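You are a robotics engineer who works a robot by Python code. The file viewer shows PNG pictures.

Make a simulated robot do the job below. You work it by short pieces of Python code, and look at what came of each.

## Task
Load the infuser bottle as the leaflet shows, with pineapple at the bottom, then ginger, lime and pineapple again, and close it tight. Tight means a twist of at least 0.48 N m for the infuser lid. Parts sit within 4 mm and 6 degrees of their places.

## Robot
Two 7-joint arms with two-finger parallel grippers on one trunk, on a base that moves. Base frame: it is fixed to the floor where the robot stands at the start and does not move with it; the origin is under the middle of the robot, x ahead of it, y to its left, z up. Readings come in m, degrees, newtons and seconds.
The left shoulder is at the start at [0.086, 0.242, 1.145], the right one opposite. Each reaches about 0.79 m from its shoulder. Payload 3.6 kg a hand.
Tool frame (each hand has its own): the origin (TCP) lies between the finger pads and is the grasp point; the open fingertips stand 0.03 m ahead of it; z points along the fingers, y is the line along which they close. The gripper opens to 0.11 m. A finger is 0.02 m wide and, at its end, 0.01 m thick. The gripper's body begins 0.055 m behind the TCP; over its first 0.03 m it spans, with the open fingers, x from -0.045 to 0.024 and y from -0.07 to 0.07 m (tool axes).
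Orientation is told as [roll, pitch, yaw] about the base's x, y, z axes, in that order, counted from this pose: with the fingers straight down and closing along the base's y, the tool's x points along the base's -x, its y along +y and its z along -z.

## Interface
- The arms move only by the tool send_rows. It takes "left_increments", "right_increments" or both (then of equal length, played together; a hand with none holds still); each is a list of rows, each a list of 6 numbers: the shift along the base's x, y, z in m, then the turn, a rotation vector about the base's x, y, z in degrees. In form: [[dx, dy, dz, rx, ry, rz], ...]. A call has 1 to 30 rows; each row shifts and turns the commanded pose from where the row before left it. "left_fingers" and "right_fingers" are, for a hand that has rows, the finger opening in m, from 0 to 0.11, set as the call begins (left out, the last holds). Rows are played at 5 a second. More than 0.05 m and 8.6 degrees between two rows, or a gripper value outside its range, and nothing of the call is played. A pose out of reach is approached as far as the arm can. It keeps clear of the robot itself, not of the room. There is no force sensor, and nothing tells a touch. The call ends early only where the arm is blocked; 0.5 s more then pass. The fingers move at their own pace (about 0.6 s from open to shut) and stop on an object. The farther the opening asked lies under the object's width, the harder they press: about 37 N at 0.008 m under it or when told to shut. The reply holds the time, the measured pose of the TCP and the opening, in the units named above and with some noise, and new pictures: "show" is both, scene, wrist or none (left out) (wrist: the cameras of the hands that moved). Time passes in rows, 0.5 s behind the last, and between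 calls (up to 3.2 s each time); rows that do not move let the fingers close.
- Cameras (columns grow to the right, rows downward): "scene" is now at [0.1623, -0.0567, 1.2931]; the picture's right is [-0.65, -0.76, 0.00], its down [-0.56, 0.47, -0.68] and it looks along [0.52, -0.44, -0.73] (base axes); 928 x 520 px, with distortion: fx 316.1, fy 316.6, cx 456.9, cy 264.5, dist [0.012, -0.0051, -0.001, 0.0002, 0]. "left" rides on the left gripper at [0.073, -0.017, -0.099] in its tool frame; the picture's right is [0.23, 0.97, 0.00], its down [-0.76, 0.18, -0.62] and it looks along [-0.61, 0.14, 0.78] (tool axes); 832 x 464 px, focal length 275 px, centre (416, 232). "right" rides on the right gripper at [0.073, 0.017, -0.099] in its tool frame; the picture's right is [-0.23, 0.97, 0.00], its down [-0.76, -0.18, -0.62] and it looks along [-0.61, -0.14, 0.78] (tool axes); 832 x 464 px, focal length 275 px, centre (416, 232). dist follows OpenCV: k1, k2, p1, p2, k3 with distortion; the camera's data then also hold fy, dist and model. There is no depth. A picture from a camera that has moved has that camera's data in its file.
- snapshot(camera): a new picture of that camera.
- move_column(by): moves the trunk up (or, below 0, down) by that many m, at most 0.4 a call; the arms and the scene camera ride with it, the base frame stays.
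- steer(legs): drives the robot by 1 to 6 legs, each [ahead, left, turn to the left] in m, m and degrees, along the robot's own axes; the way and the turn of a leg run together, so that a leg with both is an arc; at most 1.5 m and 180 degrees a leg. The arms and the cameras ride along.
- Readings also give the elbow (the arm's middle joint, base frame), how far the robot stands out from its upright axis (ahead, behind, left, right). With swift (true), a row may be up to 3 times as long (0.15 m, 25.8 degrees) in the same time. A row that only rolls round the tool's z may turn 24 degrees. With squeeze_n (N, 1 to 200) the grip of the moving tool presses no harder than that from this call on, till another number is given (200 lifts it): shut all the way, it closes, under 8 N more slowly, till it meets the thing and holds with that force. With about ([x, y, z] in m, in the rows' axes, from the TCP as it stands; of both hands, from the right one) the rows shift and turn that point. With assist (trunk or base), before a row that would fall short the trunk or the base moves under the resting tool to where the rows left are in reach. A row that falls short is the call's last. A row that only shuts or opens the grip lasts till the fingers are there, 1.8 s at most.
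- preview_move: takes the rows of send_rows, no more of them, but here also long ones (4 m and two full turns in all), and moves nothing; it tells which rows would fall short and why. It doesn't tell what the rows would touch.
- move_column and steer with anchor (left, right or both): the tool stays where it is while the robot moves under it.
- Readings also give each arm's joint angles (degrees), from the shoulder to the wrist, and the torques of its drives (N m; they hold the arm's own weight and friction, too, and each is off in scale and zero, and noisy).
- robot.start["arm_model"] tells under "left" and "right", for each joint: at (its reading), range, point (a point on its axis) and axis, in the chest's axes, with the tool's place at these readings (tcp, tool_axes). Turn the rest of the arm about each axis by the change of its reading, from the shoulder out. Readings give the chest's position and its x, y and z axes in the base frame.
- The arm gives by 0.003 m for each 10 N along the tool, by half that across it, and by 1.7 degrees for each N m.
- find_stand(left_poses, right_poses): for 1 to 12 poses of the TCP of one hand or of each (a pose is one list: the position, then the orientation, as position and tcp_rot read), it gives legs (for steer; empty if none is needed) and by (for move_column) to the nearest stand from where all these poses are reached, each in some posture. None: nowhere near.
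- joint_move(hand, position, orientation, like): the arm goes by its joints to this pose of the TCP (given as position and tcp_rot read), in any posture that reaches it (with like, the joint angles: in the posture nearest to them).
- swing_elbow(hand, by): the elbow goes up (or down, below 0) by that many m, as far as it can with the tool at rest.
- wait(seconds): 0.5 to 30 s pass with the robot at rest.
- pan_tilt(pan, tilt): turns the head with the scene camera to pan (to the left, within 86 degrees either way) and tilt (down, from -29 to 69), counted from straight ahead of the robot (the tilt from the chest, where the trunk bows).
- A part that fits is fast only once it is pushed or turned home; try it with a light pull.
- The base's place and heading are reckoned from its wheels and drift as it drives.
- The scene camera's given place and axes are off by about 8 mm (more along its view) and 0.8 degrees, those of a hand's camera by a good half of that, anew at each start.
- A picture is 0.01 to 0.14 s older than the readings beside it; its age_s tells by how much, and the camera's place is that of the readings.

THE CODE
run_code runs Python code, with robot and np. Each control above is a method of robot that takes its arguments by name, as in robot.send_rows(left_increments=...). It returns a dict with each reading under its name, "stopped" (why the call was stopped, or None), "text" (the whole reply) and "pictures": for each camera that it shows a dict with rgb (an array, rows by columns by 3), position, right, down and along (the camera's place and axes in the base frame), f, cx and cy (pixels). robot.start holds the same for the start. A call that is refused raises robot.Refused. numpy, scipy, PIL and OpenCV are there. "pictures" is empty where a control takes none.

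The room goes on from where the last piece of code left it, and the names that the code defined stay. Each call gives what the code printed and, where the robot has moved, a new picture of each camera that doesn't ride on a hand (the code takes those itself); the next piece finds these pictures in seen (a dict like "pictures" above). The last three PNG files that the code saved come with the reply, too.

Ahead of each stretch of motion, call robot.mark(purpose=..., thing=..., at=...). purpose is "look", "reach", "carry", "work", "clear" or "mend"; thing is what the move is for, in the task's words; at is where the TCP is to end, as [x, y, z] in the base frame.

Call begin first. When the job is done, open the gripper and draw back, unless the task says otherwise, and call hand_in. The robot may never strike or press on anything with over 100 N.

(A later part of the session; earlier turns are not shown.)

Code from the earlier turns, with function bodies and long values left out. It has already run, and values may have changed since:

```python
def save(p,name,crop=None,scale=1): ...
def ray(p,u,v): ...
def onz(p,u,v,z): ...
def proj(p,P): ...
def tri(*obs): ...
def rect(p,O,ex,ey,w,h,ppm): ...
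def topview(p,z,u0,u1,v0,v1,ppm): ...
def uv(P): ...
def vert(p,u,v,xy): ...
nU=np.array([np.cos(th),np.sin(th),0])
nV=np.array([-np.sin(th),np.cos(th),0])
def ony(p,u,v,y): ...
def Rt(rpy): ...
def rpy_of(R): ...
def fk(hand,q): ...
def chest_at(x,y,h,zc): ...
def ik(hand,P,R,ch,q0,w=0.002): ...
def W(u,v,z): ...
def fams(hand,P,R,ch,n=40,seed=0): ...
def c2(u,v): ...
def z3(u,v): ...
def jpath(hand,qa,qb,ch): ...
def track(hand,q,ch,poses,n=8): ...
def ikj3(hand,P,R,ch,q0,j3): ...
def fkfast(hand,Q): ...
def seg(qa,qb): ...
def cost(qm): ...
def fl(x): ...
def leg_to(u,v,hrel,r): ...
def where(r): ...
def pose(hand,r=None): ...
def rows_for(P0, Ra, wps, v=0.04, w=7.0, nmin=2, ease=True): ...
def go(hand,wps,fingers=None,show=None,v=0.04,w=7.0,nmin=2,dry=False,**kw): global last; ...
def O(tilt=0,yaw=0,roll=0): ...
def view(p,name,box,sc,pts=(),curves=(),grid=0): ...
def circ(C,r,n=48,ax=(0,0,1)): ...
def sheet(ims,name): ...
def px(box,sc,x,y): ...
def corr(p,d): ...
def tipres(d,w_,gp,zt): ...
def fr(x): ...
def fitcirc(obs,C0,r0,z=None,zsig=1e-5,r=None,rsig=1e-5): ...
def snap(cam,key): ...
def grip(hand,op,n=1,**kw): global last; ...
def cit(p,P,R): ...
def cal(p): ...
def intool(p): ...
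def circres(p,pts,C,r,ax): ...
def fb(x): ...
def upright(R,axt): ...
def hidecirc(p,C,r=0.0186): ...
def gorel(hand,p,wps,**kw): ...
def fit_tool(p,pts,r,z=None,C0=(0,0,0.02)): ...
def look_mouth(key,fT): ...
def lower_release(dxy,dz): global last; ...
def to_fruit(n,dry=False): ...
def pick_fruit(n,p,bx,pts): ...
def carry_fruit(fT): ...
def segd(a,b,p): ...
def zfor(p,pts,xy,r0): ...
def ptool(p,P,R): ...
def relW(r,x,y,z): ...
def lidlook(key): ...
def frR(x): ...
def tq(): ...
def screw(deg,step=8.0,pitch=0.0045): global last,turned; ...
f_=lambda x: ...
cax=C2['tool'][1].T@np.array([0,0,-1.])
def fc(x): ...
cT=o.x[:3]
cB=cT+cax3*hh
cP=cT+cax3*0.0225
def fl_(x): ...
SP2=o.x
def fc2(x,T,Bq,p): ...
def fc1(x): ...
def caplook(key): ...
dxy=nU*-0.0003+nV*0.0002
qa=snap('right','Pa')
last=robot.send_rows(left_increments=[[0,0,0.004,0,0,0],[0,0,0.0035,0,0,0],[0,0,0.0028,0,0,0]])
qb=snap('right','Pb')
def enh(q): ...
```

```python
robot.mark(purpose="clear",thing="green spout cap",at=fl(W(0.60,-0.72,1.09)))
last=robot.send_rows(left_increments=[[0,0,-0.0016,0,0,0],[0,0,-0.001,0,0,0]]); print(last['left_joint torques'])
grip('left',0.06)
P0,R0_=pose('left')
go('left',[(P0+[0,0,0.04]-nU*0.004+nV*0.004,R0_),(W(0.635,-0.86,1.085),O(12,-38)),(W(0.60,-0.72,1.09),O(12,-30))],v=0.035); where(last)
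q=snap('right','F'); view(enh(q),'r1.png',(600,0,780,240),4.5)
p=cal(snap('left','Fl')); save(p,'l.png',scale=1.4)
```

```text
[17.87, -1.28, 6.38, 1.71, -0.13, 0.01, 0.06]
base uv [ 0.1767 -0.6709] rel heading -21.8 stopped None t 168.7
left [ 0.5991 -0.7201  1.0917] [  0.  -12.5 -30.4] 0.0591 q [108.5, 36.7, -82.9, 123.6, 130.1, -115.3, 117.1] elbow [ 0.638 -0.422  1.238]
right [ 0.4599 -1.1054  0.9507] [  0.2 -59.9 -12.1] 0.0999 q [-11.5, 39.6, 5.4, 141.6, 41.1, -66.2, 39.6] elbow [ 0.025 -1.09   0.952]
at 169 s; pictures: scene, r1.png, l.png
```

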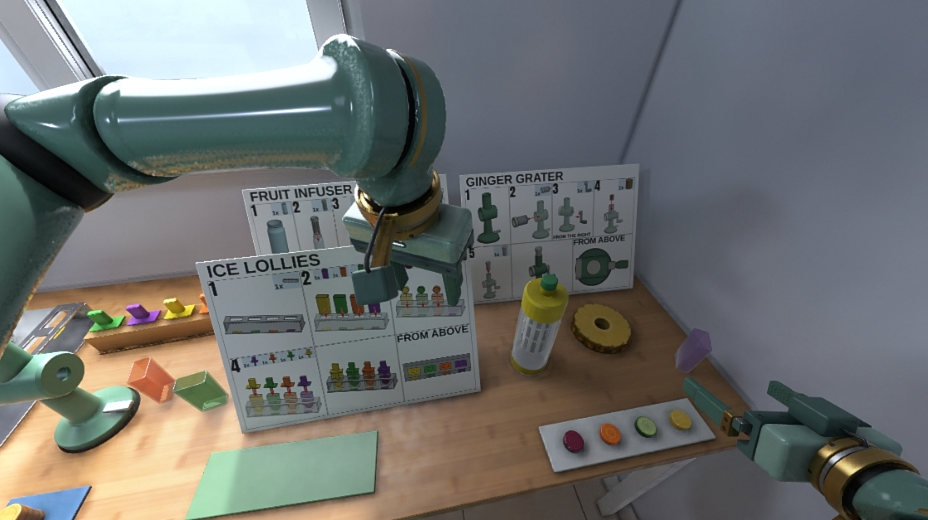

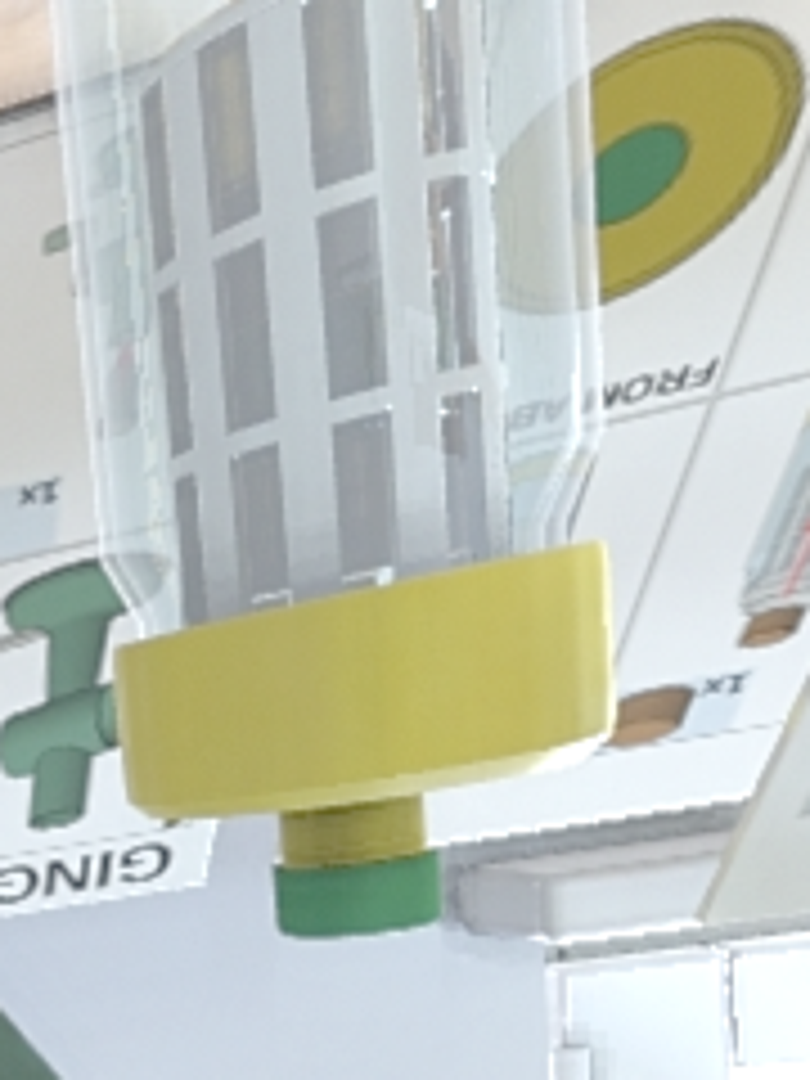

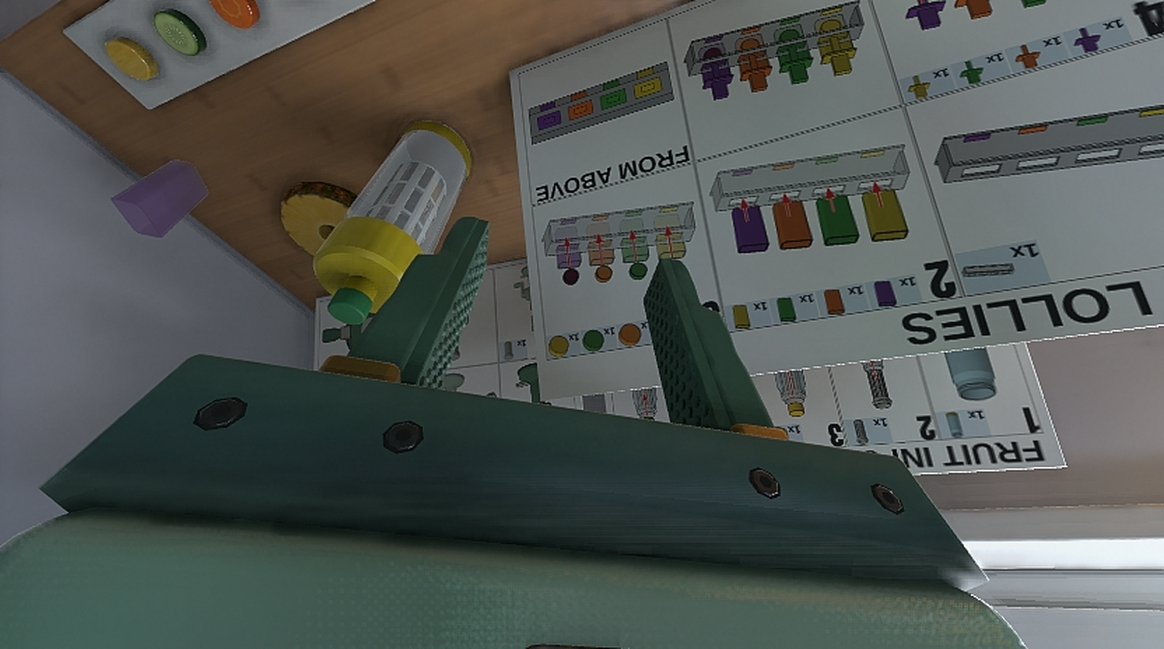

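Request:
hand_in()

```text
Handed in.
```

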